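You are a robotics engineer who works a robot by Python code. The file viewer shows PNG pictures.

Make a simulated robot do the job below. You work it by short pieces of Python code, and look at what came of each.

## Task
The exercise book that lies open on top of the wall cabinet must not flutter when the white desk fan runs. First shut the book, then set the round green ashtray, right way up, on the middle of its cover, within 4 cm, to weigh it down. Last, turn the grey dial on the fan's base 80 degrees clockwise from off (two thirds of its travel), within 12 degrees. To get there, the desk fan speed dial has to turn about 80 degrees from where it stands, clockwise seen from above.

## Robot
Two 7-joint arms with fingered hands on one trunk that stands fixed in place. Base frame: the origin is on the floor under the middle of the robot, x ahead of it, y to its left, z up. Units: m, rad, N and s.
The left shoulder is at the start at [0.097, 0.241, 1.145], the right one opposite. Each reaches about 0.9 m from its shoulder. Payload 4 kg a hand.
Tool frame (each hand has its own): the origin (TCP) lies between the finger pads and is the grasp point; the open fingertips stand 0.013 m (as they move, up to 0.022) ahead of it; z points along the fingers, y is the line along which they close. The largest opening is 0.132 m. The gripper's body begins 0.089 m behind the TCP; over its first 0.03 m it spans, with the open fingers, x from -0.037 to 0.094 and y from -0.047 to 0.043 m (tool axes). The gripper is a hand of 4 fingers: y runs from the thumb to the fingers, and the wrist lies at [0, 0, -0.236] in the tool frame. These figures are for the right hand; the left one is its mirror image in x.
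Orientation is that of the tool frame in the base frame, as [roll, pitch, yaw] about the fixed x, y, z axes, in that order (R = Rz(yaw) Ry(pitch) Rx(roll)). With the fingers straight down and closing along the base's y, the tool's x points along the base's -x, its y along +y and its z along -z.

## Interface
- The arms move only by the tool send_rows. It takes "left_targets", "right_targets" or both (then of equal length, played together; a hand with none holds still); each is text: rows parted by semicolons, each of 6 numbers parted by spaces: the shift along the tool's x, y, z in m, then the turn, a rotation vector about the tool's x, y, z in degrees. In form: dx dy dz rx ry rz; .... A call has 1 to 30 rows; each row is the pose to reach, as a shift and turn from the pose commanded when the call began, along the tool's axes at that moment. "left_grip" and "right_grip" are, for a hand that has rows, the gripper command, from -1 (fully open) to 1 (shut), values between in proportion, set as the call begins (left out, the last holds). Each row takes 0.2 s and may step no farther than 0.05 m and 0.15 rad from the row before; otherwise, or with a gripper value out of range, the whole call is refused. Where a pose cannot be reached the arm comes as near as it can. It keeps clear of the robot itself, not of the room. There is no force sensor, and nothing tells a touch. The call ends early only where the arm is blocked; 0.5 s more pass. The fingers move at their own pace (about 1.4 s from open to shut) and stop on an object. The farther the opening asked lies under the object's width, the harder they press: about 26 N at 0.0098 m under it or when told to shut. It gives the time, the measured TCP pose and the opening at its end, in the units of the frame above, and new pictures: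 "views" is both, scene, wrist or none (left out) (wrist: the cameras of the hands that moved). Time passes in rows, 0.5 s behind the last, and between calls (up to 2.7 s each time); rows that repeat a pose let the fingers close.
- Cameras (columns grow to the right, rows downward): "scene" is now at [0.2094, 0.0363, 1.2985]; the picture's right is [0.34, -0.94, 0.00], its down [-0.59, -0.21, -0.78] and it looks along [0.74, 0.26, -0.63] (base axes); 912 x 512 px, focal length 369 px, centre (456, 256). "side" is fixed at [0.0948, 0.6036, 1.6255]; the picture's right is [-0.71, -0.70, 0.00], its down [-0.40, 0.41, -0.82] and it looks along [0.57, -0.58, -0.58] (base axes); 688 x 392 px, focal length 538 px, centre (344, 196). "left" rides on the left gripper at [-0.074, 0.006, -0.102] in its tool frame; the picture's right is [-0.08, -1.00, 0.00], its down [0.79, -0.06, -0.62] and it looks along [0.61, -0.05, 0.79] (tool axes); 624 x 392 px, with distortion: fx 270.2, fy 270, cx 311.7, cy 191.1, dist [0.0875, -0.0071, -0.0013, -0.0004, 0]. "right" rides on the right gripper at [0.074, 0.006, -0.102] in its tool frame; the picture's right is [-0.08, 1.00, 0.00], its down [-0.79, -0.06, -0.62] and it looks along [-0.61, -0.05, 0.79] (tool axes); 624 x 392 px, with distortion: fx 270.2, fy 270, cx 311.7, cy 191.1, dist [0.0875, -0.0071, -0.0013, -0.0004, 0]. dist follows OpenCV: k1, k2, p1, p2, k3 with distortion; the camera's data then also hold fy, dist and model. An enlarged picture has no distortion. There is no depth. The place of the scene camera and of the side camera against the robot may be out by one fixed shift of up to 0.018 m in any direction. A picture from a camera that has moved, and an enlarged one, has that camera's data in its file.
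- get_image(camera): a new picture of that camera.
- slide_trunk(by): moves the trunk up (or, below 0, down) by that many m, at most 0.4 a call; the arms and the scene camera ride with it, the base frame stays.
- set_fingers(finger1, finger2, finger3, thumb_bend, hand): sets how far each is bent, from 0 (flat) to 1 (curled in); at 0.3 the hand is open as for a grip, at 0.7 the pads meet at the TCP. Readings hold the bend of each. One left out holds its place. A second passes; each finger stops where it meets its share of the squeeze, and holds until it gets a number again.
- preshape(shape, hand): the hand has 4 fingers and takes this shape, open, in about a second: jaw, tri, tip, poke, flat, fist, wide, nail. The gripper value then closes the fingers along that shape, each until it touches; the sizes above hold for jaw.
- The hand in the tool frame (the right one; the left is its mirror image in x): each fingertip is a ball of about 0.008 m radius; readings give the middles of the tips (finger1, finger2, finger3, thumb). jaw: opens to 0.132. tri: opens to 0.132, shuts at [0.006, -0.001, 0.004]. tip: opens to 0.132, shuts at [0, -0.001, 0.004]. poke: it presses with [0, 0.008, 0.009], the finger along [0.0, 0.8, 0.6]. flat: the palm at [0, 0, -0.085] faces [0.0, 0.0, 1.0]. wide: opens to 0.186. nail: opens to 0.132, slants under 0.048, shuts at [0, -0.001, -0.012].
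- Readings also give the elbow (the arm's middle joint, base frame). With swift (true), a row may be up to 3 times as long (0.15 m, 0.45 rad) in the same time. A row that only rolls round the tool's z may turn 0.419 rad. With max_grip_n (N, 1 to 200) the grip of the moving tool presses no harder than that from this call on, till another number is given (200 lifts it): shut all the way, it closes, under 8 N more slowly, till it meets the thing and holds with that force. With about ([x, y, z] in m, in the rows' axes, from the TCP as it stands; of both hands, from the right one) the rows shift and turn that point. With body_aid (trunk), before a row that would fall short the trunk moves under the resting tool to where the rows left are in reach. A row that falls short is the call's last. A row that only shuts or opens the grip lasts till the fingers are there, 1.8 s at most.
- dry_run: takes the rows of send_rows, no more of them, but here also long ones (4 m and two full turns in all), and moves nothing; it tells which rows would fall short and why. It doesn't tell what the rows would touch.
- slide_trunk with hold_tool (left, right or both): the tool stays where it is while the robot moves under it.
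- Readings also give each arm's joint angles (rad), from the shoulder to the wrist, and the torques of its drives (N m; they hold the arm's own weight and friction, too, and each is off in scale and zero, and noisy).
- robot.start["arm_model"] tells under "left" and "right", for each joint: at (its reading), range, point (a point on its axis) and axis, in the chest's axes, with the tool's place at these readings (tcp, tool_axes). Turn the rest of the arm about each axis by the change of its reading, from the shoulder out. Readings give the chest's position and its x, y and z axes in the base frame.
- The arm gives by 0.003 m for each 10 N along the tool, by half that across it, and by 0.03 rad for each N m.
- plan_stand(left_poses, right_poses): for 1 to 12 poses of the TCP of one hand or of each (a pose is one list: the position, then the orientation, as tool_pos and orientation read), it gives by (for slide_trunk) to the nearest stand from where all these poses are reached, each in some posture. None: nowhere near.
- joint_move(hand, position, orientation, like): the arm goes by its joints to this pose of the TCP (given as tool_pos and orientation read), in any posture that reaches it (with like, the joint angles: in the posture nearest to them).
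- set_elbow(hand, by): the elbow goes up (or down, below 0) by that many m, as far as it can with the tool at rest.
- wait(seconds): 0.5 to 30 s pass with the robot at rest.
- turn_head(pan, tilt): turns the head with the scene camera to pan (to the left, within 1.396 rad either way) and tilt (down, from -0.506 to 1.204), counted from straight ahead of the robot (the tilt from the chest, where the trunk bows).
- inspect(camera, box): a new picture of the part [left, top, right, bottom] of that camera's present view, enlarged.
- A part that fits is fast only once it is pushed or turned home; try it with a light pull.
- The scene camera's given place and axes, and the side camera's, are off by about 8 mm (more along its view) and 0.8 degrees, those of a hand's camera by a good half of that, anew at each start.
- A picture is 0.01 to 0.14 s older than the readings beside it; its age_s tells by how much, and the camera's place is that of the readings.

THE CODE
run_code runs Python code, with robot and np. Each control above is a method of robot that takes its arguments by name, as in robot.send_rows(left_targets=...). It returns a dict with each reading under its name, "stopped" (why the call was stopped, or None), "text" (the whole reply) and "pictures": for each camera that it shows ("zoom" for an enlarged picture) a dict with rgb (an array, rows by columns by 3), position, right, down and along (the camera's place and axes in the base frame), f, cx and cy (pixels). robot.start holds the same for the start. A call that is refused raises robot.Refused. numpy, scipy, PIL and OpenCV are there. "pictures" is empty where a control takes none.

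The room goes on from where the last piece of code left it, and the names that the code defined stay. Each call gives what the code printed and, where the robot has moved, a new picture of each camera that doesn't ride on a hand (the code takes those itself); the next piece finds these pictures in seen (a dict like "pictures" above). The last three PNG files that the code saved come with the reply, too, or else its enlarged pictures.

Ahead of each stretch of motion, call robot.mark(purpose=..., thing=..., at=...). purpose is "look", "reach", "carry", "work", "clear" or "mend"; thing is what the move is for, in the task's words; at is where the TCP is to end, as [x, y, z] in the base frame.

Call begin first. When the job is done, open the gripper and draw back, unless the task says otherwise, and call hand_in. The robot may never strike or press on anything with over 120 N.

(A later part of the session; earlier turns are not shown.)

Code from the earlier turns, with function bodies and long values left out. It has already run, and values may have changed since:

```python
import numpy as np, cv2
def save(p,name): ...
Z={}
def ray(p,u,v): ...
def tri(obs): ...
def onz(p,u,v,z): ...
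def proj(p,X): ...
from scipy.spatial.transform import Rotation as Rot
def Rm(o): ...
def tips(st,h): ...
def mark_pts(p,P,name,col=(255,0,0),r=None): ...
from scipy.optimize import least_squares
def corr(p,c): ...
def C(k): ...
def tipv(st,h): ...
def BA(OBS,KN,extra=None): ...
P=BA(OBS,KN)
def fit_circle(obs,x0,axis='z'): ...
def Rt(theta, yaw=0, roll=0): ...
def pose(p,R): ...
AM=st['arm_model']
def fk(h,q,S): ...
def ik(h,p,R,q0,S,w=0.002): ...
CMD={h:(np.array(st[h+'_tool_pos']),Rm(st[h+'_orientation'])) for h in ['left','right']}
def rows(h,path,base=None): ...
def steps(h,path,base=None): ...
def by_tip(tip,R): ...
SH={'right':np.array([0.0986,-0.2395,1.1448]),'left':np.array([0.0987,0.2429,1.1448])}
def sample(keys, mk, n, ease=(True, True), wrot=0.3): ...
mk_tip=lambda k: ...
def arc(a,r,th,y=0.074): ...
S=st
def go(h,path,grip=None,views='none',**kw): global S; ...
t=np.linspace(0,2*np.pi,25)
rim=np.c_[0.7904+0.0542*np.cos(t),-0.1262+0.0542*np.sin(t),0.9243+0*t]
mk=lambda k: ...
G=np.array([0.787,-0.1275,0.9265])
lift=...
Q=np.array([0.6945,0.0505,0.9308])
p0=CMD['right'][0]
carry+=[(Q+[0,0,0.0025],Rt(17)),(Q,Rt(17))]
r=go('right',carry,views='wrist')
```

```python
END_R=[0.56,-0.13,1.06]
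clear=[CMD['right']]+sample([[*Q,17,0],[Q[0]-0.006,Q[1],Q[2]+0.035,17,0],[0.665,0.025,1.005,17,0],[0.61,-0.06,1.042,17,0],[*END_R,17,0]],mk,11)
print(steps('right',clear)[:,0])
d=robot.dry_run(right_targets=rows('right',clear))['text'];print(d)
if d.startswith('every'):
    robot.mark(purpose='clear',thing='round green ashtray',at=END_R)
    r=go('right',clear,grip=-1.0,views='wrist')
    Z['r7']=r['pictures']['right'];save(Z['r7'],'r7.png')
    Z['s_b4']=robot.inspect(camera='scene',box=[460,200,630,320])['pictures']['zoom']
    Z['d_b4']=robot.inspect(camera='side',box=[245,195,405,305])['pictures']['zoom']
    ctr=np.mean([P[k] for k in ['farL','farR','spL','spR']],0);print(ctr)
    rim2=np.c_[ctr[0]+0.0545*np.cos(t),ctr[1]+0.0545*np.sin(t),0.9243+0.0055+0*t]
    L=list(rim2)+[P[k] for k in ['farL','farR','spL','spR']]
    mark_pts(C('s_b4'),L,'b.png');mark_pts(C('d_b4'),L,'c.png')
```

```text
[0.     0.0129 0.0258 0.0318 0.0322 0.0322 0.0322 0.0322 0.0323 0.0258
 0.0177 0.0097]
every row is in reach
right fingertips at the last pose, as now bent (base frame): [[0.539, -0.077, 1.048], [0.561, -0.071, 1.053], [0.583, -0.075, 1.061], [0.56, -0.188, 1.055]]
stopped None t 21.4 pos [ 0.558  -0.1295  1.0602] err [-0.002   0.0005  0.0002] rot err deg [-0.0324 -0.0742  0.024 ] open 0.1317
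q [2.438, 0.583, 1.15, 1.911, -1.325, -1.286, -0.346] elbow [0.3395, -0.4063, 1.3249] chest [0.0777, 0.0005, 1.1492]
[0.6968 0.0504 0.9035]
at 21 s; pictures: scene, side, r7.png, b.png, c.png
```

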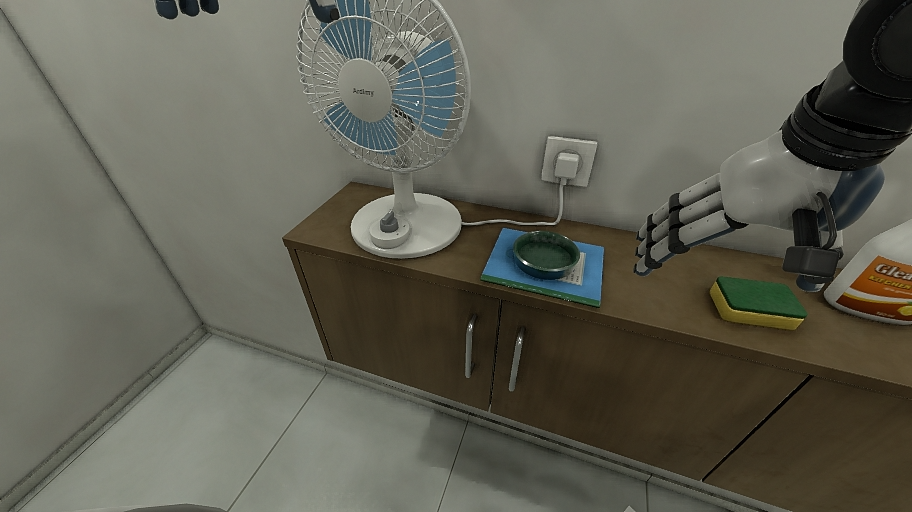

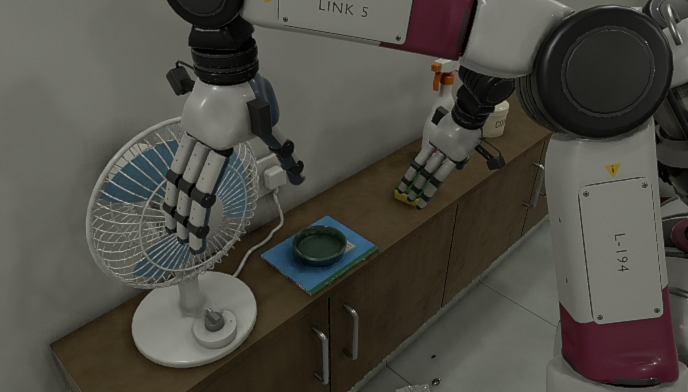

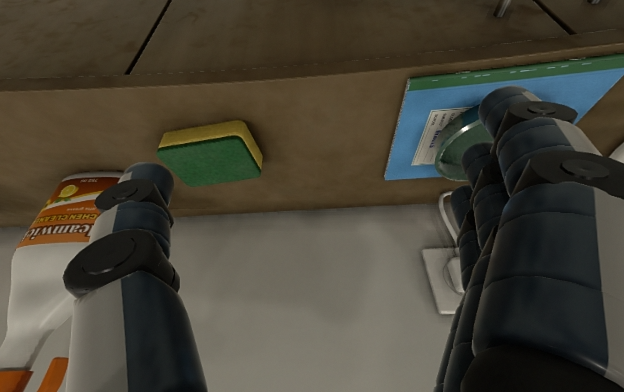

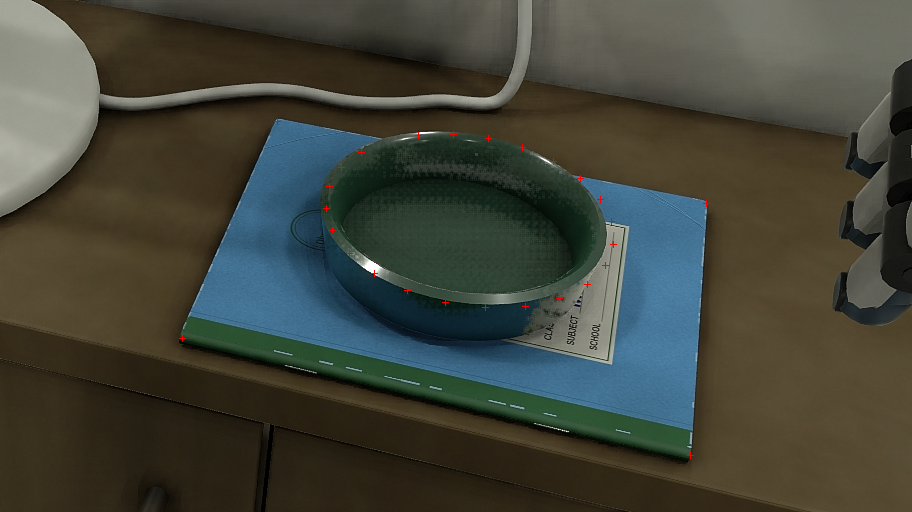

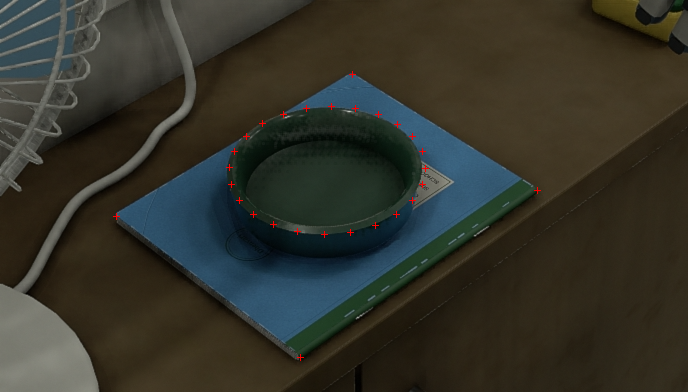

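```python
KN0=np.array([0.6605,0.3206,0.9465])
TIP=np.array([0,-0.0005,0.0045])
mkl=lambda k:(np.array(k[:3])-Rt(k[3],k[4])@TIP,Rt(k[3],k[4]))
# coarse hand hull (left): camera box, palm, wrist, spread fingers
hp=[]
for x,z in [(-0.083,-0.093),(-0.096,-0.111),(-0.065,-0.105),(-0.077,-0.128),(-0.094,-0.089)]:
    for y in (-0.008,0.02): hp.append([x,y,z])
for x in (-0.04,0.04):
    for y in (-0.047,0,0.047):
        for z in (-0.085,-0.11,-0.138): hp.append([x,y,z])
for a in np.linspace(0,2*np.pi,12):
    for z in (-0.18,-0.236,-0.28): hp.append([0.045*np.cos(a),0.045*np.sin(a),z])
for x in (-0.034,0.034):
    for y,z in [(0.111,-0.005),(0.085,-0.05),(0.095,0.0)]: hp.append([x,y,z])
for x in (-0.011,0.011):
    for y,z in [(0.045,0.013),(-0.045,0.013),(0.07,-0.04),(-0.07,-0.04)]: hp.append([x,y,z])
hp=np.array(hp)
def cage_d(X):
    dr=np.hypot(X[:,1]-0.322,X[:,2]-1.1635)-0.136;dx=np.maximum(0.643-X[:,0],X[:,0]-0.75)
    return np.where((dr>0)&(dx>0),np.hypot(dr,dx),np.maximum(dr,dx))
def base_d(X):
    rb=np.hypot(X[:,0]-0.725,X[:,1]-0.321)
    top=np.where(rb<0.107,0.914+0.008*(1-rb/0.107),np.where(X[:,0]>0.608,0.899,0))
    return X[:,2]-top
for th in (58,62,66,70):
    print(th,[(yw,round(float(cage_d(mkl([*KN0,th,yw])[0]+hp@Rt(th,yw).T).min()),3),round(float(base_d(mkl([*KN0,th,yw])[0]+hp@Rt(th,yw).T).min()),3)) for yw in (45,40,20,0,-20,-35,-40,-45)])
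TH=65;Y0=40
pl=CMD['left'][0]+CMD['left'][1]@TIP
ax=Rt(TH,Y0)[:,2]
PRE=KN0-0.05*ax+[0,0,0.004]
reachL=sample([[*pl,0,0],[0.515,0.31,1.16,15,10],[0.545,0.285,1.05,40,26],[0.585,0.275,0.995,58,37],[*PRE,TH,Y0]],mkl,15)
inL=[mkl([*(PRE+(KN0-PRE)*f),TH,Y0]) for f in (0.33,0.66,1)]
turn=[mkl([*KN0,TH,y]) for y in np.linspace(Y0,Y0-81,12)[1:]]
print(steps('left',reachL+inL+turn).max(0))
q=np.array(S['left_joint angles'])
for p,R in reachL+inL+turn:
    q,e=ik('left',p,R,q,S);_,_,pp=fk('left',q,S)
    print(p,round(np.linalg.norm(p-0.236*R[:,2]-SH['left']),3),'cage %.3f'%cage_d(p+hp@R.T).min(),q.round(2),pp[3].round(2),round(e,4))
print(robot.dry_run(left_targets=rows('left',reachL+inL+turn))['text'])
```

```text
58 [(45, -0.002, 0.014), (40, 0.0, 0.014), (20, 0.008, 0.015), (0, 0.012, 0.016), (-20, 0.003, 0.015), (-35, -0.005, 0.005), (-40, -0.008, 0.005), (-45, -0.011, 0.004)]
62 [(45, 0.004, 0.014), (40, 0.007, 0.014), (20, 0.016, 0.015), (0, 0.021, 0.017), (-20, 0.012, 0.015), (-35, 0.002, 0.004), (-40, -0.001, 0.003), (-45, -0.005, 0.003)]
66 [(45, 0.011, 0.014), (40, 0.014, 0.014), (20, 0.024, 0.016), (0, 0.03, 0.017), (-20, 0.02, 0.016), (-35, 0.009, 0.002), (-40, 0.005, 0.002), (-45, 0.001, 0.001)]
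70 [(45, 0.017, 0.014), (40, 0.02, 0.015), (20, 0.032, 0.016), (0, 0.038, 0.017), (-20, 0.028, 0.002), (-35, 0.016, 0.001), (-40, 0.012, 0.0), (-45, 0.007, -0.0)]
[0.0333 0.1285]
[0.5044 0.3307 1.2591] 0.538 cage 0.069 [ 2.97 -0.31 -0.73  1.43  0.48 -1.61  0.96] [0.24 0.16 1.45] 0.0
[0.5062 0.3252 1.2331] 0.512 cage 0.058 [ 2.97 -0.38 -0.76  1.56  0.56 -1.5   0.94] [0.23 0.13 1.44] 0.0
[0.5092 0.3183 1.2006] 0.477 cage 0.055 [ 2.97 -0.4  -0.73  1.67  0.63 -1.37  0.95] [0.23 0.13 1.44] 0.0088
[0.5132 0.3112 1.1685] 0.441 cage 0.060 [ 2.97 -0.4  -0.68  1.77  0.68 -1.23  0.97] [0.23 0.13 1.44] 0.0205
[0.5178 0.3046 1.1397] 0.407 cage 0.066 [ 2.97 -0.4  -0.63  1.87  0.75 -1.07  0.99] [0.23 0.12 1.44] 0.0306
[0.523  0.2985 1.1142] 0.378 cage 0.072 [ 2.97 -0.4  -0.56  1.96  0.83 -0.89  0.99] [0.23 0.12 1.44] 0.0384
[0.529  0.2928 1.091 ] 0.352 cage 0.077 [ 2.97 -0.4  -0.48  2.06  0.94 -0.68  0.96] [0.24 0.12 1.44] 0.0433
[0.5359 0.2877 1.0696] 0.332 cage 0.074 [ 2.97 -0.4  -0.37  2.16  1.16 -0.42  0.85] [0.24 0.12 1.44] 0.0432
[0.5438 0.2834 1.0497] 0.319 cage 0.064 [ 2.97 -0.4  -0.2   2.27  2.17 -0.13 -0.02] [0.24 0.11 1.43] 0.0341
[0.5528 0.2791 1.0324] 0.314 cage 0.055 [ 2.97 -0.4  -0.15  2.3   2.86 -0.15 -0.64] [0.24 0.11 1.43] 0.0252
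[0.5638 0.2753 1.0164] 0.319 cage 0.049 [ 2.97 -0.4  -0.15  2.29  2.86 -0.16 -0.6 ] [0.24 0.11 1.43] 0.0403
[0.5793 0.2732 0.9996] 0.334 cage 0.048 [ 2.89 -0.4  -0.18  2.25  2.86 -0.2  -0.56] [0.26 0.11 1.42] 0.0626
[0.5991 0.2782 0.9854] 0.354 cage 0.052 [ 2.8  -0.4  -0.23  2.19  2.86 -0.24 -0.54] [0.28 0.11 1.41] 0.0767
[0.6141 0.2853 0.9776] 0.37 cage 0.049 [ 2.74 -0.4  -0.26  2.14  2.86 -0.26 -0.53] [0.3  0.11 1.39] 0.0824
[0.6223 0.2892 0.9735] 0.378 cage 0.043 [ 2.7  -0.4  -0.29  2.11  2.86 -0.26 -0.52] [0.31 0.12 1.39] 0.085
[0.6338 0.2988 0.9652] 0.388 cage 0.034 [ 2.65 -0.4  -0.32  2.07  2.86 -0.27 -0.51] [0.32 0.12 1.38] 0.0824
[0.6453 0.3085 0.9569] 0.399 cage 0.024 [ 2.59 -0.4  -0.35  2.02  2.86 -0.28 -0.49] [0.33 0.12 1.36] 0.0796
[0.6571 0.3184 0.9484] 0.411 cage 0.012 [ 2.53 -0.4  -0.39  1.97  2.86 -0.27 -0.47] [0.35 0.12 1.35] 0.0766
[0.6568 0.3188 0.9484] 0.392 cage 0.016 [ 2.51 -0.4  -0.42  2.05  2.86 -0.48 -0.57] [0.35 0.12 1.35] 0.0651
[0.6566 0.3193 0.9484] 0.377 cage 0.020 [ 2.48 -0.4  -0.44  2.1   2.86 -0.66 -0.65] [0.36 0.12 1.34] 0.0516
[0.6565 0.3198 0.9484] 0.367 cage 0.023 [ 2.44 -0.4  -0.47  2.13  2.86 -0.82 -0.71] [0.36 0.12 1.33] 0.0369
[0.6564 0.3203 0.9484] 0.363 cage 0.025 [ 2.39 -0.4  -0.51  2.15  2.86 -0.96 -0.77] [0.37 0.12 1.31] 0.0213
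[0.6564 0.3209 0.9484] 0.364 cage 0.027 [ 2.33 -0.4  -0.54  2.16  2.86 -1.1  -0.81] [0.38 0.12 1.3 ] 0.0052
[0.6565 0.3214 0.9484] 0.37 cage 0.026 [ 2.3  -0.35 -0.58  2.14  2.76 -1.21 -0.84] [0.39 0.14 1.29] 0.0
[0.6566 0.3219 0.9484] 0.381 cage 0.022 [ 2.27 -0.28 -0.63  2.1   2.61 -1.31 -0.86] [0.4  0.16 1.29] 0.0
[0.6568 0.3224 0.9484] 0.398 cage 0.018 [ 2.24 -0.23 -0.68  2.04  2.47 -1.4  -0.87] [0.41 0.18 1.28] 0.0
[0.6571 0.3229 0.9484] 0.417 cage 0.014 [ 2.21 -0.17 -0.73  1.96  2.34 -1.47 -0.88] [0.41 0.2  1.28] 0.0
[0.6574 0.3233 0.9484] 0.44 cage 0.009 [ 2.18 -0.13 -0.77  1.87  2.22 -1.55 -0.89] [0.42 0.22 1.27] 0.0
[0.6578 0.3237 0.9484] 0.465 cage 0.003 [ 2.15 -0.08 -0.8   1.76  2.12 -1.61 -0.89] [0.42 0.24 1.26] 0.0
left hand would fall short: row 1, 2, 3, 4, 5, 6, 7, 8, 9, 10, 11, 12, 13, 14, 15, 16, 17, 18, 19, 20, 21, 22, 23, 24, 25, 26, 27, 28, 29 (row 1: the arm would meet the robot's body; short by 0.007 m and 0.017 rad; another posture of the arm reaches the last pose; with body_aid the robot looks for a place from which the rows are in reach)
left fingertips at the last pose, as now bent (base frame): [[0.718, 0.371, 0.969], [0.71, 0.377, 0.948], [0.703, 0.384, 0.927], [0.611, 0.265, 0.948]]
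at 21 s; pictures: scene, side
```

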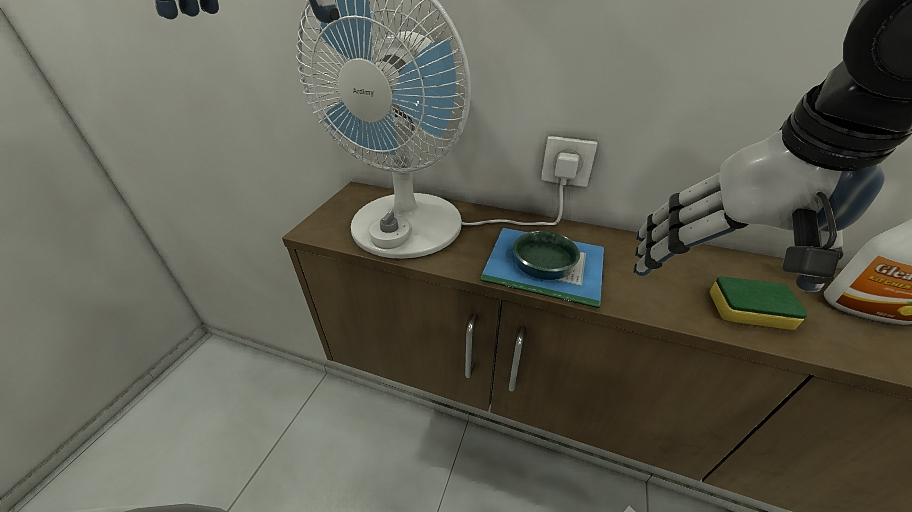

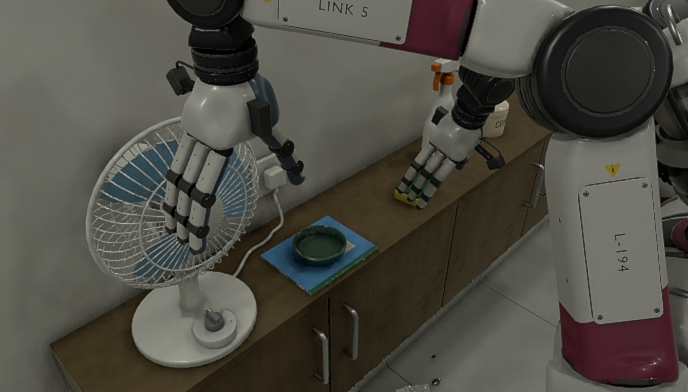

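```python
lo,hi=np.array(AM['left']['range']).T
def elbow_at(w,sw,sh=SH['left']):
    a=w-sh;D=np.linalg.norm(a);a/=D;L1,L2=0.3446,0.3185
    x=(D*D+L1*L1-L2*L2)/(2*D);rr=np.sqrt(max(L1*L1-x*x,0))
    up=np.array([0,0,1.])-a*a[2];up/=np.linalg.norm(up);out=np.cross(up,a)
    return sh+a*x+rr*(np.cos(np.radians(sw))*up+np.sin(np.radians(sw))*out)
def ik_sw(p,R,sw,q0):
    E=elbow_at(p-0.236*R[:,2],sw)
    def res(q):
        pp,RR,pts=fk('left',q,S)
        return np.r_[pp-p,0.2*Rot.from_matrix(RR@R.T).as_rotvec(),0.05*(pts[3]-E)]
    s=least_squares(res,np.clip(q0,lo+1e-3,hi-1e-3),bounds=(lo,hi),max_nfev=60)
    return s.x,np.linalg.norm(s.fun[:6])
q0=np.array(S['left_joint angles'])
for roll in (0,180):
  for sw in (45,70,95,120,145):
    print('roll',roll,'swivel',sw)
    for seed in ([1.5,0.8,-1.2,1.8,1.5,-1,0],[1.5,0.8,-1.2,1.8,-1.5,1,0]):
        q=np.array(seed,float);out=[]
        for yw in (42,0,-40):
            R=Rt(66,yw,roll);q,e=ik_sw(KN0-R@TIP,R,sw,q);out.append((q.round(2).tolist(),round(e,3)))
        print('  ',*out)
```

```text
roll 0 swivel 45
   ([2.53, -0.4, -0.39, 1.95, 2.86, -0.23, -0.45], np.float64(0.082)) ([2.52, 0.34, -0.08, 2.15, 2.86, -0.96, -1.69], np.float64(0.006)) ([2.49, 0.99, 0.19, 1.78, 1.14, -0.42, -0.99], np.float64(0.0))
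   ([2.22, 0.46, 0.63, 1.97, 0.76, 1.52, 0.86], np.float64(0.0)) ([2.45, 0.83, 0.3, 2.16, -0.06, 0.89, 0.74], np.float64(0.0)) ([2.49, 0.99, 0.19, 1.78, -2.0, 0.42, 2.15], np.float64(0.0))
roll 0 swivel 70
   ([2.53, -0.4, -0.39, 1.95, 2.86, -0.23, -0.45], np.float64(0.082)) ([2.52, 0.42, -0.04, 2.15, 2.86, -0.95, -1.79], np.float64(0.008)) ([2.12, 1.28, 0.82, 1.78, -0.07, -0.22, -0.0], np.float64(0.0))
   ([1.91, 0.69, 1.06, 1.97, 0.52, 1.74, 0.56], np.float64(0.0)) ([2.08, 1.14, 0.84, 2.16, 0.08, 0.9, 0.23], np.float64(0.0)) ([2.12, 1.28, 0.82, 1.78, -0.07, -0.22, -0.0], np.float64(0.0))
roll 0 swivel 95
   ([2.53, -0.4, -0.39, 1.95, 2.86, -0.23, -0.45], np.float64(0.082)) ([2.52, 0.47, -0.01, 2.15, 2.86, -0.94, -1.84], np.float64(0.009)) ([1.19, 1.33, 1.94, 1.78, -1.02, -0.37, 0.78], np.float64(0.0))
   ([1.46, 0.77, 1.63, 1.97, 0.21, 1.88, 0.2], np.float64(0.0)) ([1.1, 1.21, 1.99, 2.16, 0.2, 0.95, -0.27], np.float64(0.0)) ([0.92, 1.29, 2.27, 1.78, -1.18, -0.45, 0.89], np.float64(0.0))
roll 0 swivel 120
   ([2.53, -0.4, -0.39, 1.95, 2.86, -0.23, -0.45], np.float64(0.082)) ([2.52, 0.48, -0.01, 2.15, 2.86, -0.94, -1.85], np.float64(0.009)) ([0.71, 1.21, 2.57, 1.78, -1.33, -0.55, 0.96], np.float64(0.0))
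   ([1.02, 0.65, 2.18, 1.97, -0.14, 1.89, -0.19], np.float64(0.0)) ([0.65, 1.03, 2.57, 2.16, 0.25, 1.02, -0.59], np.float64(0.0)) ([0.71, 1.21, 2.57, 1.78, 1.82, 0.55, -2.18], np.float64(0.0))
roll 0 swivel 145
   ([2.53, -0.4, -0.39, 1.95, 2.86, -0.23, -0.45], np.float64(0.082)) ([2.28, -0.4, -0.58, 2.15, 2.86, -1.19, -0.81], np.float64(0.001)) ([1.65, -0.34, -1.4, 1.77, 2.71, -2.01, -0.44], np.float64(0.001))
   ([0.76, 0.41, 2.57, 1.97, -0.45, 1.79, -0.54], np.float64(0.0)) ([0.65, 1.03, 2.57, 2.16, 0.25, 1.02, -0.59], np.float64(0.001)) ([0.71, 1.21, 2.57, 1.78, 1.82, 0.55, -2.19], np.float64(0.001))
roll 180 swivel 45
   ([2.22, 0.45, 0.63, 1.96, 0.76, 1.52, -2.28], np.float64(0.0)) ([2.45, 0.83, 0.31, 2.16, -0.05, 0.89, -2.41], np.float64(0.0)) ([2.49, 0.99, 0.19, 1.78, -1.99, 0.42, -1.0], np.float64(0.0))
   ([2.22, 0.45, 0.63, 1.96, 0.76, 1.52, -2.28], np.float64(0.0)) ([2.45, 0.83, 0.31, 2.16, -0.05, 0.89, -2.41], np.float64(0.0)) ([2.49, 0.99, 0.19, 1.78, -1.99, 0.42, -1.0], np.float64(0.0))
roll 180 swivel 70
   ([1.91, 0.68, 1.07, 1.96, 0.52, 1.74, -2.58], np.float64(0.0)) ([2.08, 1.14, 0.85, 2.16, 0.09, 0.9, -2.92], np.float64(0.0)) ([2.05, 1.3, 0.92, 1.78, -0.23, -0.22, -3.0], np.float64(0.0))
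   ([1.91, 0.68, 1.07, 1.96, 0.52, 1.74, -2.58], np.float64(0.0)) ([2.08, 1.14, 0.85, 2.16, 0.09, 0.9, -2.92], np.float64(0.0)) ([2.05, 1.3, 0.92, 1.78, -0.23, -0.22, -3.0], np.float64(0.0))
roll 180 swivel 95
   ([1.46, 0.76, 1.63, 1.96, 0.21, 1.88, -2.94], np.float64(0.0)) ([1.94, 1.18, 1.01, 2.16, 0.1, 0.91, -3.0], np.float64(0.001)) ([0.92, 1.29, 2.28, 1.78, -1.19, -0.45, -2.25], np.float64(0.0))
   ([1.46, 0.76, 1.63, 1.96, 0.21, 1.88, -2.94], np.float64(0.0)) ([1.94, 1.18, 1.01, 2.16, 0.1, 0.91, -3.0], np.float64(0.001)) ([0.92, 1.29, 2.28, 1.78, -1.19, -0.45, -2.25], np.float64(0.0))
roll 180 swivel 120
   ([1.38, 0.76, 1.73, 1.96, 0.15, 1.89, -3.0], np.float64(0.0)) ([1.93, 1.18, 1.03, 2.16, 0.1, 0.91, -3.0], np.float64(0.001)) ([0.71, 1.21, 2.57, 1.78, -1.33, -0.55, -2.18], np.float64(0.0))
   ([1.38, 0.76, 1.73, 1.96, 0.15, 1.89, -3.0], np.float64(0.0)) ([1.93, 1.18, 1.03, 2.16, 0.1, 0.91, -3.0], np.float64(0.001)) ([0.71, 1.21, 2.57, 1.78, -1.33, -0.55, -2.18], np.float64(0.0))
roll 180 swivel 145
   ([1.37, 0.75, 1.73, 1.96, 0.15, 1.89, -3.0], np.float64(0.001)) ([1.92, 1.18, 1.03, 2.16, 0.1, 0.91, -3.0], np.float64(0.002)) ([0.71, 1.21, 2.57, 1.78, -1.33, -0.55, -2.18], np.float64(0.001))
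   ([1.37, 0.75, 1.73, 1.96, 0.15, 1.89, -3.0], np.float64(0.001)) ([1.92, 1.18, 1.03, 2.16, 0.1, 0.91, -3.0], np.float64(0.002)) ([0.71, 1.21, 2.57, 1.78, -1.33, -0.55, -2.18], np.float64(0.001))
at 21 s; pictures: none, as the robot has not moved
```

```python
import time
TH=66;Y0=43;Y1=-38
ax=Rt(TH,Y0)[:,2];PRE=KN0-0.05*ax+[0,0,0.004]
tail=[mkl([*KN0,TH,y]) for y in np.linspace(Y0,Y1,7)]
def tryp(vias,n=16):
    path=sample([[*pl,0,0]]+vias+[[*PRE,TH,Y0]],mkl,n,ease=(False,False))
    c=min(cage_d(p+hp@R.T).min() for p,R in path)
    tx=robot.dry_run(left_targets=rows('left',path+tail))['text'].split('\n')[0]
    return round(float(c),3),tx[:210]
t0_=time.time()
for v in [[[0.51,0.36,1.17,15,0],[0.54,0.35,1.05,42,10],[0.58,0.30,0.995,60,30]],
          [[0.52,0.40,1.18,15,-10],[0.54,0.38,1.05,45,0],[0.58,0.31,0.995,62,25]],
          [[0.52,0.42,1.20,25,-15],[0.55,0.40,1.08,55,-10],[0.58,0.32,1.0,66,20]],
          [[0.51,0.40,1.15,5,0],[0.53,0.38,1.0,25,10],[0.58,0.30,0.98,55,35]],
          [[0.53,0.44,1.22,30,20],[0.56,0.42,1.1,60,35],[0.58,0.33,1.0,66,43]]]:
    print(v,tryp(v),round(time.time()-t0_,1))
# linear joint path to elbow-out postures
for sw in (25,45):
  for tgt in ([*PRE,TH,Y0],[0.55,0.33,1.02,60,20],[0.52,0.40,1.05,45,0]):
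    p,R=mkl(tgt);q1,e=ik_sw(p,R,sw,np.array([2.3,0.46,0.63,1.97,0.76,1.52,0.86]))
    L=[fk('left',q0+(q1-q0)*f,S) for f in np.linspace(0,1,11)]
    print(sw,np.round(tgt,2),q1.round(2),round(e,3),'cage',round(min(cage_d(a+hp@b.T).min() for a,b,_ in L),3),[a.round(2).tolist() for a,_,_ in L[2:9:2]])
```

```text
[[0.51, 0.36, 1.17, 15, 0], [0.54, 0.35, 1.05, 42, 10], [0.58, 0.3, 0.995, 60, 30]] (0.042, "left hand would fall short: row 1, 2, 3, 4, 5, 6, 7, 8, 9, 10, 11, 12, 13, 14, 15, 16, 17, 18, 19, 20, 21, 22, 23 (row 1: the arm would meet the robot's body; short by 0.018 m and 0.035 rad; another posture of ") 0.9
[[0.52, 0.4, 1.18, 15, -10], [0.54, 0.38, 1.05, 45, 0], [0.58, 0.31, 0.995, 62, 25]] (0.042, "left hand would fall short: row 10, 12, 13, 14, 15, 16, 17, 18, 19, 20 (row 10: the arm would meet the robot's body; short by 0.007 m and 0.035 rad; another posture of the arm reaches the last pose; with body_a") 1.5
[[0.52, 0.42, 1.2, 25, -15], [0.55, 0.4, 1.08, 55, -10], [0.58, 0.32, 1.0, 66, 20]] (0.042, "left hand would fall short: row 12, 13, 14, 15, 16, 17, 18, 19, 20 (row 12: the arm would meet the robot's body; short by 0.024 m and 0.122 rad; another posture of the arm reaches the last pose; with body_aid t") 2.1
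[[0.51, 0.4, 1.15, 5, 0], [0.53, 0.38, 1.0, 25, 10], [0.58, 0.3, 0.98, 55, 35]] (0.042, "left hand would fall short: row 11, 12, 13, 14, 15, 16, 17, 18, 19, 20, 21, 22 (row 11: the arm would meet the robot's body; short by 0.007 m and 0.052 rad; another posture of the arm reaches the last pose; wit") 2.7
[[0.53, 0.44, 1.22, 30, 20], [0.56, 0.42, 1.1, 60, 35], [0.58, 0.33, 1.0, 66, 43]] (0.032, "left hand would fall short: row 4, 5, 6, 7, 8, 9, 10, 11, 12, 13, 14, 15, 16, 17, 18, 19, 20, 21, 22, 23 (row 4: the arm would meet the robot's body; short by 0.012 m and 0.07 rad; another posture of the arm re") 3.7
25 [ 0.63  0.29  0.97 66.   43.  ] [2.44 0.15 0.44 2.07 1.02 1.37 1.1 ] 0.0 cage -0.053 [[0.63, 0.32, 1.16], [0.7, 0.3, 1.07], [0.73, 0.28, 1.0], [0.69, 0.28, 0.97]]
25 [ 0.55  0.33  1.02 60.   20.  ] [2.89 0.43 0.12 2.51 0.54 1.03 1.  ] 0.005 cage -0.009 [[0.57, 0.37, 1.17], [0.6, 0.38, 1.08], [0.61, 0.37, 1.02], [0.59, 0.35, 1.0]]
25 [ 0.52  0.4   1.05 45.    0.  ] [ 0.97  1.73  2.57  2.37  1.25  1.05 -0.74] 0.002 cage -0.032 [[0.58, 0.18, 0.98], [0.57, 0.02, 0.93], [0.61, 0.05, 0.98], [0.61, 0.24, 1.01]]
45 [ 0.63  0.29  0.97 66.   43.  ] [2.28 0.4  0.68 2.07 0.87 1.62 0.92] 0.0 cage -0.053 [[0.64, 0.33, 1.13], [0.71, 0.29, 1.03], [0.73, 0.26, 0.96], [0.7, 0.26, 0.94]]
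45 [ 0.55  0.33  1.02 60.   20.  ] [2.81 0.74 0.31 2.51 0.6  1.21 0.68] 0.005 cage -0.019 [[0.58, 0.37, 1.15], [0.62, 0.37, 1.05], [0.62, 0.35, 1.0], [0.6, 0.33, 0.99]]
45 [ 0.52  0.4   1.05 45.    0.  ] [ 0.97  1.73  2.57  2.37  1.25  1.05 -0.74] 0.001 cage -0.032 [[0.58, 0.18, 0.98], [0.57, 0.02, 0.93], [0.61, 0.05, 0.98], [0.61, 0.23, 1.01]]
at 21 s; pictures: scene, side
```

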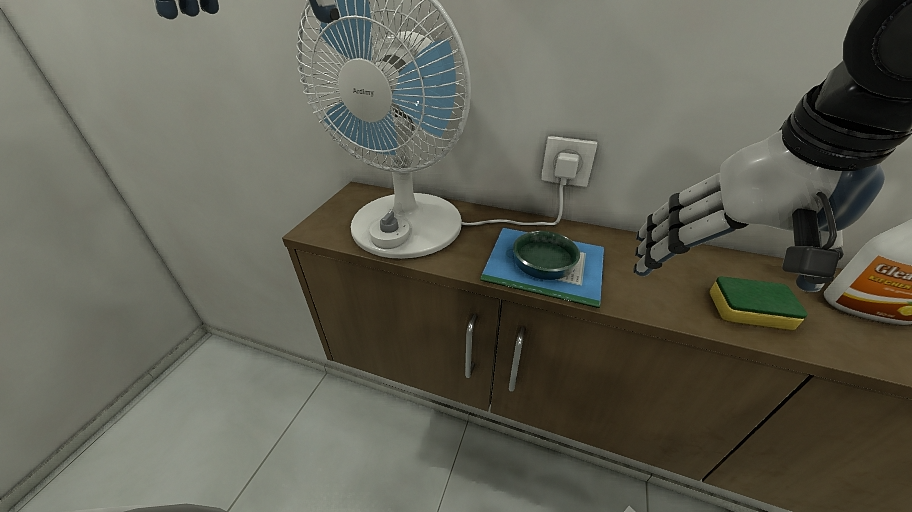

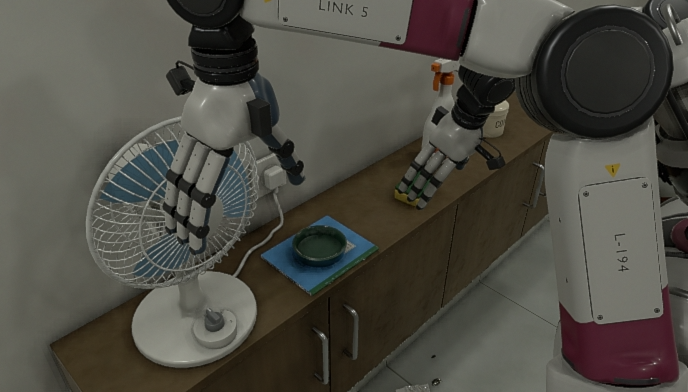

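```python
def pathstats(qa,qb,n=15):
    L=[fk('left',qa+(qb-qa)*f,S) for f in np.linspace(0,1,n)]
    c=min(cage_d(a+hp@b.T).min() for a,b,_ in L)
    ln=sum(np.linalg.norm(b[0]-a[0]) for a,b in zip(L[:-1],L[1:]))
    rot=sum(np.linalg.norm(Rot.from_matrix(a[1].T@b[1]).as_rotvec()) for a,b in zip(L[:-1],L[1:]))
    return c,ln,rot,L
pPRE,RPRE=mkl([*PRE,TH,Y0])
rng=np.random.default_rng(0);res=[]
for i in range(5000):
    q1=np.array([rng.uniform(2.0,2.9),rng.uniform(0.2,1.1),rng.uniform(0.0,0.9),rng.uniform(2.0,2.42),rng.uniform(0.0,1.1),rng.uniform(0.35,1.3),rng.uniform(0.2,1.3)])
    p,R,pts=fk('left',q1,S)
    if p[2]<0.96 or p[0]>0.6: continue
    c,ln,rot,L=pathstats(q0,q1,9)
    ln+=np.linalg.norm(p-pPRE);rot+=np.linalg.norm(Rot.from_matrix(R.T@RPRE).as_rotvec())
    res.append((c,ln,rot,q1,p,R))
print(len(res))
for cm in (0.03,0.045,0.06):
    good=sorted([x for x in res if x[0]>cm],key=lambda x:x[1]+0.15*x[2])[:4]
    print('clear>',cm)
    for c,ln,rot,q1,p,R in good:
        z=R[:,2];print(round(c,3),round(ln,2),round(rot,2),q1.round(2),p.round(3),'th %.0f yaw %.0f'%(np.degrees(np.arccos(-z[2])),np.degrees(np.arctan2(z[1],z[0]))),R[:,1].round(2))
```

```text
519
clear> 0.03
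clear> 0.045
clear> 0.06
at 21 s; pictures: none, as the robot has not moved
```

```python
print(sorted([round(x[0],3) for x in res])[-5:])
def emu(path,q):
    out=[]
    for p,R in path:
        q,e=ik('left',p,R,q,S,w=0.0005);out.append((q,e))
    return out
for V in ([0.50,0.40,1.05,20,0],[0.50,0.42,1.02,25,-10],[0.48,0.42,1.0,20,-20],[0.52,0.42,1.0,35,-10],[0.47,0.44,1.02,10,0],[0.50,0.38,0.99,25,0]):
    path=sample([[*pl,0,0],[(pl[0]+V[0])/2,V[1]-0.015,1.18,V[3]*0.3,V[4]*0.6],V],mkl,9,ease=(False,False))
    qv,e=emu(path,q0)[-1]
    print(V,qv.round(2),round(e,4),fk('left',qv,S)[2][3].round(2),robot.dry_run(left_targets=rows('left',path))['text'].split('\n')[0][:120])
    for back in (0.05,0.08):
      for sw in (25,40):
        p,R=mkl([*(KN0-back*ax+[0,0,0.004]),TH,Y0]);q1,e=ik_sw(p,R,sw,np.array([2.3,0.46,0.63,1.97,0.76,1.52,0.86]))
        c,ln,rot,L=pathstats(qv,q1)
        print('   ',back,sw,q1.round(2),'cage %.3f len %.2f rot %.2f'%(c,ln,rot),'base %.3f'%min(base_d(a+hp@b.T).min() for a,b,_ in L),[a.round(2).tolist() for a,_,_ in L[3:12:4]])
```

```text
[np.float64(0.003), np.float64(0.003), np.float64(0.004), np.float64(0.007), np.float64(0.009)]
[0.5, 0.4, 1.05, 20, 0] [ 2.97 -0.15 -0.65  2.1   0.86 -0.69  0.4 ] 0.0 [0.24 0.21 1.46] every row is in reach
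    0.05 25 [2.44 0.15 0.44 2.07 1.02 1.37 1.1 ] cage 0.004 len 0.25 rot 1.14 base 0.006 [[0.56, 0.39, 1.0], [0.61, 0.36, 0.95], [0.63, 0.32, 0.95]]
    0.05 40 [2.33 0.34 0.61 2.07 0.91 1.56 0.96] cage 0.002 len 0.28 rot 1.17 base -0.017 [[0.56, 0.39, 0.98], [0.61, 0.34, 0.93], [0.63, 0.3, 0.93]]
    0.08 25 [2.48 0.12 0.48 2.13 1.08 1.4  1.12] cage 0.013 len 0.25 rot 1.13 base 0.012 [[0.55, 0.39, 1.0], [0.6, 0.35, 0.96], [0.62, 0.3, 0.96]]
    0.08 40 [2.36 0.31 0.65 2.13 0.98 1.6  1.  ] cage 0.012 len 0.29 rot 1.16 base -0.011 [[0.55, 0.39, 0.98], [0.6, 0.33, 0.93], [0.62, 0.28, 0.94]]
[0.5, 0.42, 1.02, 25, -10] [ 2.97  0.04 -0.65  2.13  0.98 -0.59 -0.01] 0.0 [0.24 0.27 1.46] every row is in reach
    0.05 25 [2.44 0.15 0.44 2.07 1.02 1.37 1.1 ] cage 0.010 len 0.25 rot 1.28 base -0.001 [[0.54, 0.42, 0.98], [0.59, 0.38, 0.94], [0.62, 0.33, 0.95]]
    0.05 40 [2.33 0.34 0.61 2.07 0.91 1.56 0.96] cage 0.008 len 0.27 rot 1.29 base -0.024 [[0.54, 0.41, 0.96], [0.6, 0.37, 0.92], [0.63, 0.31, 0.93]]
    0.08 25 [2.48 0.12 0.48 2.13 1.08 1.4  1.12] cage 0.020 len 0.25 rot 1.27 base 0.006 [[0.54, 0.41, 0.98], [0.59, 0.37, 0.95], [0.61, 0.32, 0.96]]
    0.08 40 [2.36 0.31 0.65 2.13 0.98 1.6  1.  ] cage 0.018 len 0.28 rot 1.29 base -0.011 [[0.54, 0.41, 0.96], [0.59, 0.36, 0.92], [0.61, 0.3, 0.94]]
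[0.48, 0.42, 1.0, 20, -20] [ 2.97  0.11 -0.62  2.12  0.76 -0.6  -0.01] 0.0 [0.24 0.3  1.45] every row is in reach
    0.05 25 [2.44 0.15 0.44 2.07 1.02 1.37 1.1 ] cage 0.003 len 0.26 rot 1.41 base 0.001 [[0.54, 0.41, 0.97], [0.61, 0.38, 0.95], [0.63, 0.33, 0.95]]
    0.05 40 [2.33 0.34 0.61 2.07 0.91 1.56 0.96] cage 0.002 len 0.28 rot 1.41 base -0.021 [[0.54, 0.41, 0.95], [0.61, 0.36, 0.92], [0.63, 0.31, 0.94]]
    0.08 25 [2.48 0.12 0.48 2.13 1.08 1.4  1.12] cage 0.012 len 0.26 rot 1.40 base 0.007 [[0.54, 0.41, 0.97], [0.6, 0.37, 0.95], [0.62, 0.31, 0.96]]
    0.08 40 [2.36 0.31 0.65 2.13 0.98 1.6  1.  ] cage 0.011 len 0.28 rot 1.41 base -0.012 [[0.54, 0.4, 0.95], [0.6, 0.35, 0.93], [0.62, 0.3, 0.94]]
[0.52, 0.42, 1.0, 35, -10] [ 2.97  0.18 -0.61  2.2   1.41 -0.49 -0.49] 0.0 [0.24 0.32 1.45] every row is in reach
    0.05 25 [2.44 0.15 0.44 2.07 1.02 1.37 1.1 ] cage 0.024 len 0.24 rot 1.44 base -0.003 [[0.53, 0.42, 0.95], [0.56, 0.4, 0.93], [0.6, 0.34, 0.94]]
    0.05 40 [2.33 0.34 0.61 2.07 0.91 1.56 0.96] cage 0.022 len 0.27 rot 1.47 base -0.019 [[0.53, 0.41, 0.94], [0.56, 0.38, 0.9], [0.6, 0.33, 0.92]]
    0.08 25 [2.48 0.12 0.48 2.13 1.08 1.4  1.12] cage 0.036 len 0.24 rot 1.44 base 0.022 [[0.53, 0.41, 0.95], [0.55, 0.38, 0.93], [0.59, 0.33, 0.95]]
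    0.08 40 [2.36 0.31 0.65 2.13 0.98 1.6  1.  ] cage 0.035 len 0.27 rot 1.48 base 0.004 [[0.52, 0.4, 0.94], [0.55, 0.37, 0.91], [0.59, 0.31, 0.93]]
[0.47, 0.44, 1.02, 10, 0] [ 2.9  -0.03 -0.68  2.03  0.59 -0.73  0.54] 0.0 [0.26 0.25 1.45] every row is in reach
    0.05 25 [2.44 0.15 0.44 2.07 1.02 1.37 1.1 ] cage -0.006 len 0.29 rot 1.25 base 0.001 [[0.55, 0.42, 0.98], [0.62, 0.37, 0.94], [0.64, 0.32, 0.95]]
    0.05 40 [2.33 0.34 0.61 2.07 0.91 1.56 0.96] cage -0.007 len 0.32 rot 1.28 base -0.023 [[0.55, 0.41, 0.96], [0.62, 0.35, 0.92], [0.64, 0.3, 0.93]]
    0.08 25 [2.48 0.12 0.48 2.13 1.08 1.4  1.12] cage 0.002 len 0.30 rot 1.24 base 0.007 [[0.55, 0.41, 0.98], [0.62, 0.36, 0.95], [0.63, 0.3, 0.96]]
    0.08 40 [2.36 0.31 0.65 2.13 0.98 1.6  1.  ] cage 0.001 len 0.33 rot 1.27 base -0.017 [[0.55, 0.41, 0.96], [0.62, 0.34, 0.92], [0.63, 0.29, 0.94]]
[0.5, 0.38, 0.99, 25, 0] [ 2.97  0.01 -0.49  2.26  1.17 -0.37  0.06] 0.0 [0.24 0.26 1.46] left hand would fall short: row 1, 2, 3, 4, 5, 6, 7, 8, 9 (row 1: the arm would meet the robot's body; short by 0.012 m 
    0.05 25 [2.44 0.15 0.44 2.07 1.02 1.37 1.1 ] cage 0.026 len 0.21 rot 1.17 base 0.001 [[0.53, 0.38, 0.96], [0.57, 0.36, 0.94], [0.61, 0.32, 0.95]]
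    0.05 40 [2.33 0.34 0.61 2.07 0.91 1.56 0.96] cage 0.024 len 0.23 rot 1.19 base -0.009 [[0.53, 0.38, 0.94], [0.57, 0.35, 0.92], [0.61, 0.31, 0.93]]
    0.08 25 [2.48 0.12 0.48 2.13 1.08 1.4  1.12] cage 0.038 len 0.20 rot 1.17 base 0.023 [[0.53, 0.38, 0.96], [0.57, 0.36, 0.94], [0.6, 0.31, 0.96]]
    0.08 40 [2.36 0.31 0.65 2.13 0.98 1.6  1.  ] cage 0.037 len 0.23 rot 1.20 base 0.005 [[0.52, 0.37, 0.94], [0.57, 0.34, 0.92], [0.6, 0.29, 0.94]]
at 21 s; pictures: scene, side
```

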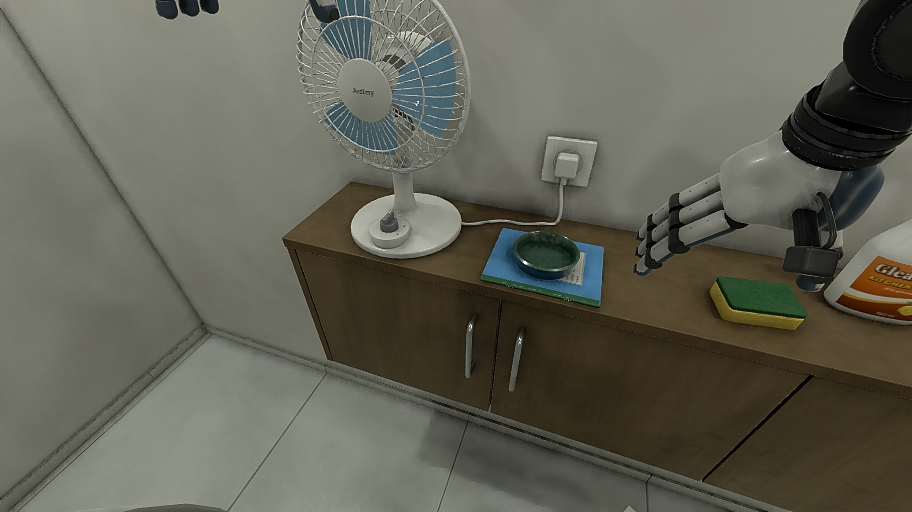

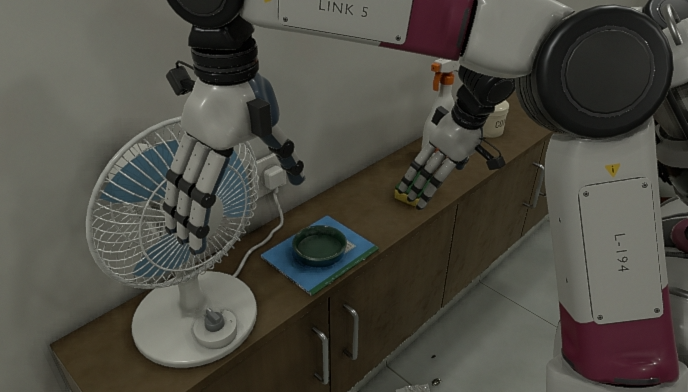

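```python
for V in ([0.50,0.405,1.02,27,-5],[0.50,0.40,1.0,30,-5],[0.49,0.41,1.01,30,-5],[0.49,0.42,1.03,32,-5]):
    path=sample([[*pl,0,0],[0.505,V[1]-0.02,1.19,V[3]*0.25,V[4]*0.8],V],mkl,10,ease=(False,False))
    qv,e=emu(path,q0)[-1]
    print(V,qv.round(2),round(e,4),fk('left',qv,S)[2][3].round(2),robot.dry_run(left_targets=rows('left',path))['text'].split('\n')[0][:120])
    for W in ([0.54,0.35,0.995,45,20],[0.56,0.31,0.99,55,30],[0.575,0.28,0.99,60,38]):
      for sw in (22,32):
        p,R=mkl(W);q1,e=ik_sw(p,R,sw,np.array([2.7,0.46,0.4,2.3,0.76,1.0,0.86]))
        c,ln,rot,L=pathstats(qv,q1)
        print('   ',W,sw,q1.round(2),'e %.3f cage %.3f len %.2f rot %.2f'%(e,c,ln,rot),'minz %.3f'%min(a[2] for a,b,_ in L),'maxx %.3f'%max((a+hp@b.T)[:,0].max() for a,b,_ in L))
for sw in (20,30,40):
    q1,e=ik_sw(*mkl([*KN0,TH,Y0]),sw,np.array([2.3,0.46,0.63,1.97,0.76,1.52,0.86]))
    print(sw)
    for q,e in emu([mkl([*KN0,TH,y]) for y in np.linspace(Y0,-45,12)],q1)[::2]: print('  ',q.round(2),fk('left',q,S)[2][3].round(2))
```

```text
[0.5, 0.405, 1.02, 27, -5] [ 2.97 -0.04 -0.64  2.21  1.16 -0.56 -0.05] 0.0 [0.24 0.25 1.46] every row is in reach
    [0.54, 0.35, 0.995, 45, 20] 22 [2.97 0.59 0.09 2.43 0.83 0.79 0.61] e 0.002 cage 0.081 len 0.15 rot 0.65 minz 0.953 maxx 0.569
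    [0.54, 0.35, 0.995, 45, 20] 32 [2.97 0.65 0.12 2.43 0.85 0.83 0.54] e 0.001 cage 0.081 len 0.15 rot 0.64 minz 0.951 maxx 0.569
    [0.56, 0.31, 0.99, 55, 30] 22 [2.76 0.29 0.27 2.41 0.84 1.05 1.06] e 0.000 cage 0.063 len 0.19 rot 0.99 minz 0.943 maxx 0.594
    [0.56, 0.31, 0.99, 55, 30] 32 [2.71 0.44 0.36 2.41 0.84 1.18 0.94] e 0.000 cage 0.063 len 0.21 rot 0.98 minz 0.930 maxx 0.594
    [0.575, 0.28, 0.99, 60, 38] 22 [2.63 0.16 0.42 2.3  1.04 1.24 1.12] e 0.000 cage 0.055 len 0.21 rot 1.13 minz 0.944 maxx 0.613
    [0.575, 0.28, 0.99, 60, 38] 32 [2.56 0.3  0.52 2.3  1.01 1.38 1.04] e 0.000 cage 0.055 len 0.24 rot 1.14 minz 0.928 maxx 0.613
[0.5, 0.4, 1.0, 30, -5] [ 2.97  0.03 -0.59  2.27  1.38 -0.48 -0.29] 0.0 [0.24 0.27 1.46] every row is in reach
    [0.54, 0.35, 0.995, 45, 20] 22 [2.97 0.59 0.09 2.43 0.83 0.79 0.61] e 0.002 cage 0.081 len 0.15 rot 0.71 minz 0.944 maxx 0.569
    [0.54, 0.35, 0.995, 45, 20] 32 [2.97 0.65 0.12 2.43 0.85 0.83 0.54] e 0.001 cage 0.081 len 0.16 rot 0.70 minz 0.942 maxx 0.569
    [0.56, 0.31, 0.99, 55, 30] 22 [2.76 0.29 0.27 2.41 0.84 1.05 1.06] e 0.000 cage 0.063 len 0.19 rot 1.07 minz 0.934 maxx 0.594
    [0.56, 0.31, 0.99, 55, 30] 32 [2.71 0.44 0.36 2.41 0.84 1.18 0.94] e 0.000 cage 0.063 len 0.21 rot 1.08 minz 0.921 maxx 0.594
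    [0.575, 0.28, 0.99, 60, 38] 22 [2.63 0.16 0.42 2.3  1.04 1.24 1.12] e 0.000 cage 0.055 len 0.21 rot 1.22 minz 0.935 maxx 0.613
    [0.575, 0.28, 0.99, 60, 38] 32 [2.56 0.3  0.52 2.3  1.01 1.38 1.04] e 0.000 cage 0.055 len 0.23 rot 1.24 minz 0.920 maxx 0.613
[0.49, 0.41, 1.01, 30, -5] [ 2.97 -0.01 -0.67  2.27  1.35 -0.55 -0.29] 0.0 [0.24 0.26 1.46] every row is in reach
    [0.54, 0.35, 0.995, 45, 20] 22 [2.97 0.59 0.09 2.43 0.83 0.79 0.61] e 0.002 cage 0.081 len 0.17 rot 0.73 minz 0.943 maxx 0.569
    [0.54, 0.35, 0.995, 45, 20] 32 [2.97 0.65 0.12 2.43 0.85 0.83 0.54] e 0.001 cage 0.081 len 0.18 rot 0.72 minz 0.940 maxx 0.569
    [0.56, 0.31, 0.99, 55, 30] 22 [2.76 0.29 0.27 2.41 0.84 1.05 1.06] e 0.000 cage 0.063 len 0.21 rot 1.10 minz 0.934 maxx 0.594
    [0.56, 0.31, 0.99, 55, 30] 32 [2.71 0.44 0.36 2.41 0.84 1.18 0.94] e 0.000 cage 0.063 len 0.24 rot 1.10 minz 0.920 maxx 0.594
    [0.575, 0.28, 0.99, 60, 38] 22 [2.63 0.16 0.42 2.3  1.04 1.24 1.12] e 0.000 cage 0.055 len 0.23 rot 1.23 minz 0.934 maxx 0.613
    [0.575, 0.28, 0.99, 60, 38] 32 [2.56 0.3  0.52 2.3  1.01 1.38 1.04] e 0.000 cage 0.055 len 0.25 rot 1.26 minz 0.918 maxx 0.613
[0.49, 0.42, 1.03, 32, -5] [ 2.97 -0.05 -0.74  2.26  1.35 -0.65 -0.29] 0.0 [0.24 0.24 1.46] every row is in reach
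    [0.54, 0.35, 0.995, 45, 20] 22 [2.97 0.59 0.09 2.43 0.83 0.79 0.61] e 0.002 cage 0.081 len 0.20 rot 0.76 minz 0.942 maxx 0.569
    [0.54, 0.35, 0.995, 45, 20] 32 [2.97 0.65 0.12 2.43 0.85 0.83 0.54] e 0.001 cage 0.081 len 0.20 rot 0.75 minz 0.939 maxx 0.569
    [0.56, 0.31, 0.99, 55, 30] 22 [2.76 0.29 0.27 2.41 0.84 1.05 1.06] e 0.000 cage 0.063 len 0.24 rot 1.13 minz 0.933 maxx 0.594
    [0.56, 0.31, 0.99, 55, 30] 32 [2.71 0.44 0.36 2.41 0.84 1.18 0.94] e 0.000 cage 0.063 len 0.26 rot 1.14 minz 0.918 maxx 0.594
    [0.575, 0.28, 0.99, 60, 38] 22 [2.63 0.16 0.42 2.3  1.04 1.24 1.12] e 0.000 cage 0.055 len 0.25 rot 1.26 minz 0.934 maxx 0.613
    [0.575, 0.28, 0.99, 60, 38] 32 [2.56 0.3  0.52 2.3  1.01 1.38 1.04] e 0.000 cage 0.055 len 0.28 rot 1.28 minz 0.917 maxx 0.613
20
   [2.38 0.14 0.32 1.95 0.96 1.24 1.11] [0.39 0.28 1.32]
   [2.44 0.24 0.23 2.1  0.57 1.16 1.16] [0.38 0.32 1.33]
   [2.49 0.39 0.12 2.17 0.14 1.05 1.17] [0.35 0.37 1.34]
   [ 2.54  0.57  0.03  2.14 -0.31  0.86  1.18] [0.32 0.43 1.33]
   [ 2.57  0.79  0.04  2.02 -0.83  0.58  1.31] [0.29 0.49 1.3 ]
   [ 2.54  0.78 -0.02  1.82 -1.6   0.61  1.93] [0.29 0.48 1.3 ]
30
   [2.33 0.27 0.44 1.95 0.89 1.36 1.01] [0.39 0.32 1.3 ]
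   [2.4  0.38 0.33 2.1  0.55 1.24 1.03] [0.37 0.36 1.32]
   [2.46 0.52 0.21 2.17 0.15 1.07 1.01] [0.35 0.41 1.32]
   [ 2.52  0.7   0.12  2.14 -0.26  0.82  1.01] [0.31 0.46 1.31]
   [ 2.54  0.95  0.17  2.02 -0.72  0.46  1.07] [0.26 0.52 1.27]
   [ 1.9   1.33  1.1   1.82 -0.64 -0.17  0.54] [0.21 0.57 1.15]
40
   [2.26 0.39 0.57 1.95 0.82 1.48 0.92] [0.39 0.36 1.28]
   [2.34 0.51 0.45 2.1  0.51 1.31 0.89] [0.37 0.4  1.29]
   [2.42 0.66 0.33 2.17 0.17 1.1  0.84] [0.33 0.44 1.29]
   [ 2.49  0.83  0.23  2.14 -0.19  0.79  0.81] [0.29 0.49 1.28]
   [ 2.49  1.06  0.29  2.02 -0.56  0.38  0.82] [0.25 0.54 1.24]
   [ 1.96  1.32  1.02  1.82 -0.54 -0.16  0.45] [0.21 0.57 1.15]
at 21 s; pictures: scene, side
```

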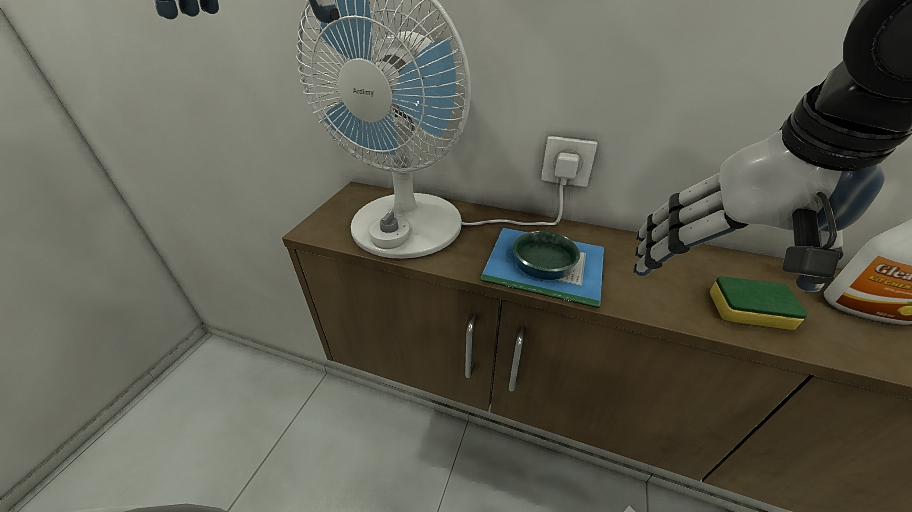

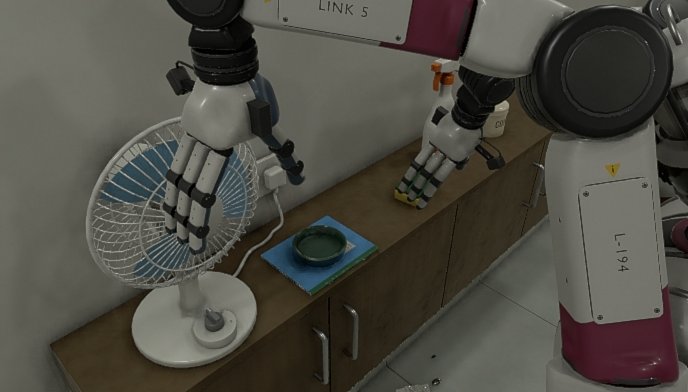

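```python
V=[0.50,0.405,1.02,27,-5]
down=sample([[*pl,0,0],[0.505,V[1]-0.02,1.19,V[3]*0.25,V[4]*0.8],V],mkl,10)
print(steps('left',down).max(0))
d=robot.dry_run(left_targets=rows('left',down))['text'];print(d)
if d.startswith('every'):
    robot.mark(purpose='reach',thing="grey dial on the fan's base",at=[float(x) for x in mkl([*KN0,TH,Y0])[0]])
    r=robot.preshape(shape='tip',hand='left');print(r['left_fingertips'],r['left_bend'])
    r=go('left',down,grip=0.05,views='wrist')
    print(r['left_fingertips'],r['left_bend'])
    Z['l1']=r['pictures']['left'];save(Z['l1'],'l1.png')
```

```text
[0.034  0.0723]
every row is in reach
left fingertips at the last pose, as now bent (base frame): [[0.527, 0.478, 1.031], [0.507, 0.48, 1.021], [0.487, 0.482, 1.011], [0.494, 0.331, 1.022]]
[[-0.0228, 0.1013, -0.0107], [-0.0008, 0.0737, 0.0051], [0.023, 0.1004, -0.0109], [0.0, -0.0761, 0.005]] [0.02, 0.3, 0.02, 0.28]
stopped None t 24.9 pos [0.4977 0.4071 1.0264] err [-0.0003  0.0014  0.0024] rot err deg [0.3518 0.1553 0.095 ] open 0.0636
q [2.957, -0.061, -0.656, 2.201, 1.166, -0.593, -0.052] elbow [0.2462, 0.2397, 1.4563] chest [0.0782, 0.0004, 1.1489]
[[-0.0231, 0.1028, -0.0123], [0.0004, 0.0404, 0.0055], [0.0226, 0.0981, -0.0079], [0.0006, -0.0415, 0.004]] [0.01, 0.51, 0.05, 0.51]
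at 25 s; pictures: scene, side, l1.png
```

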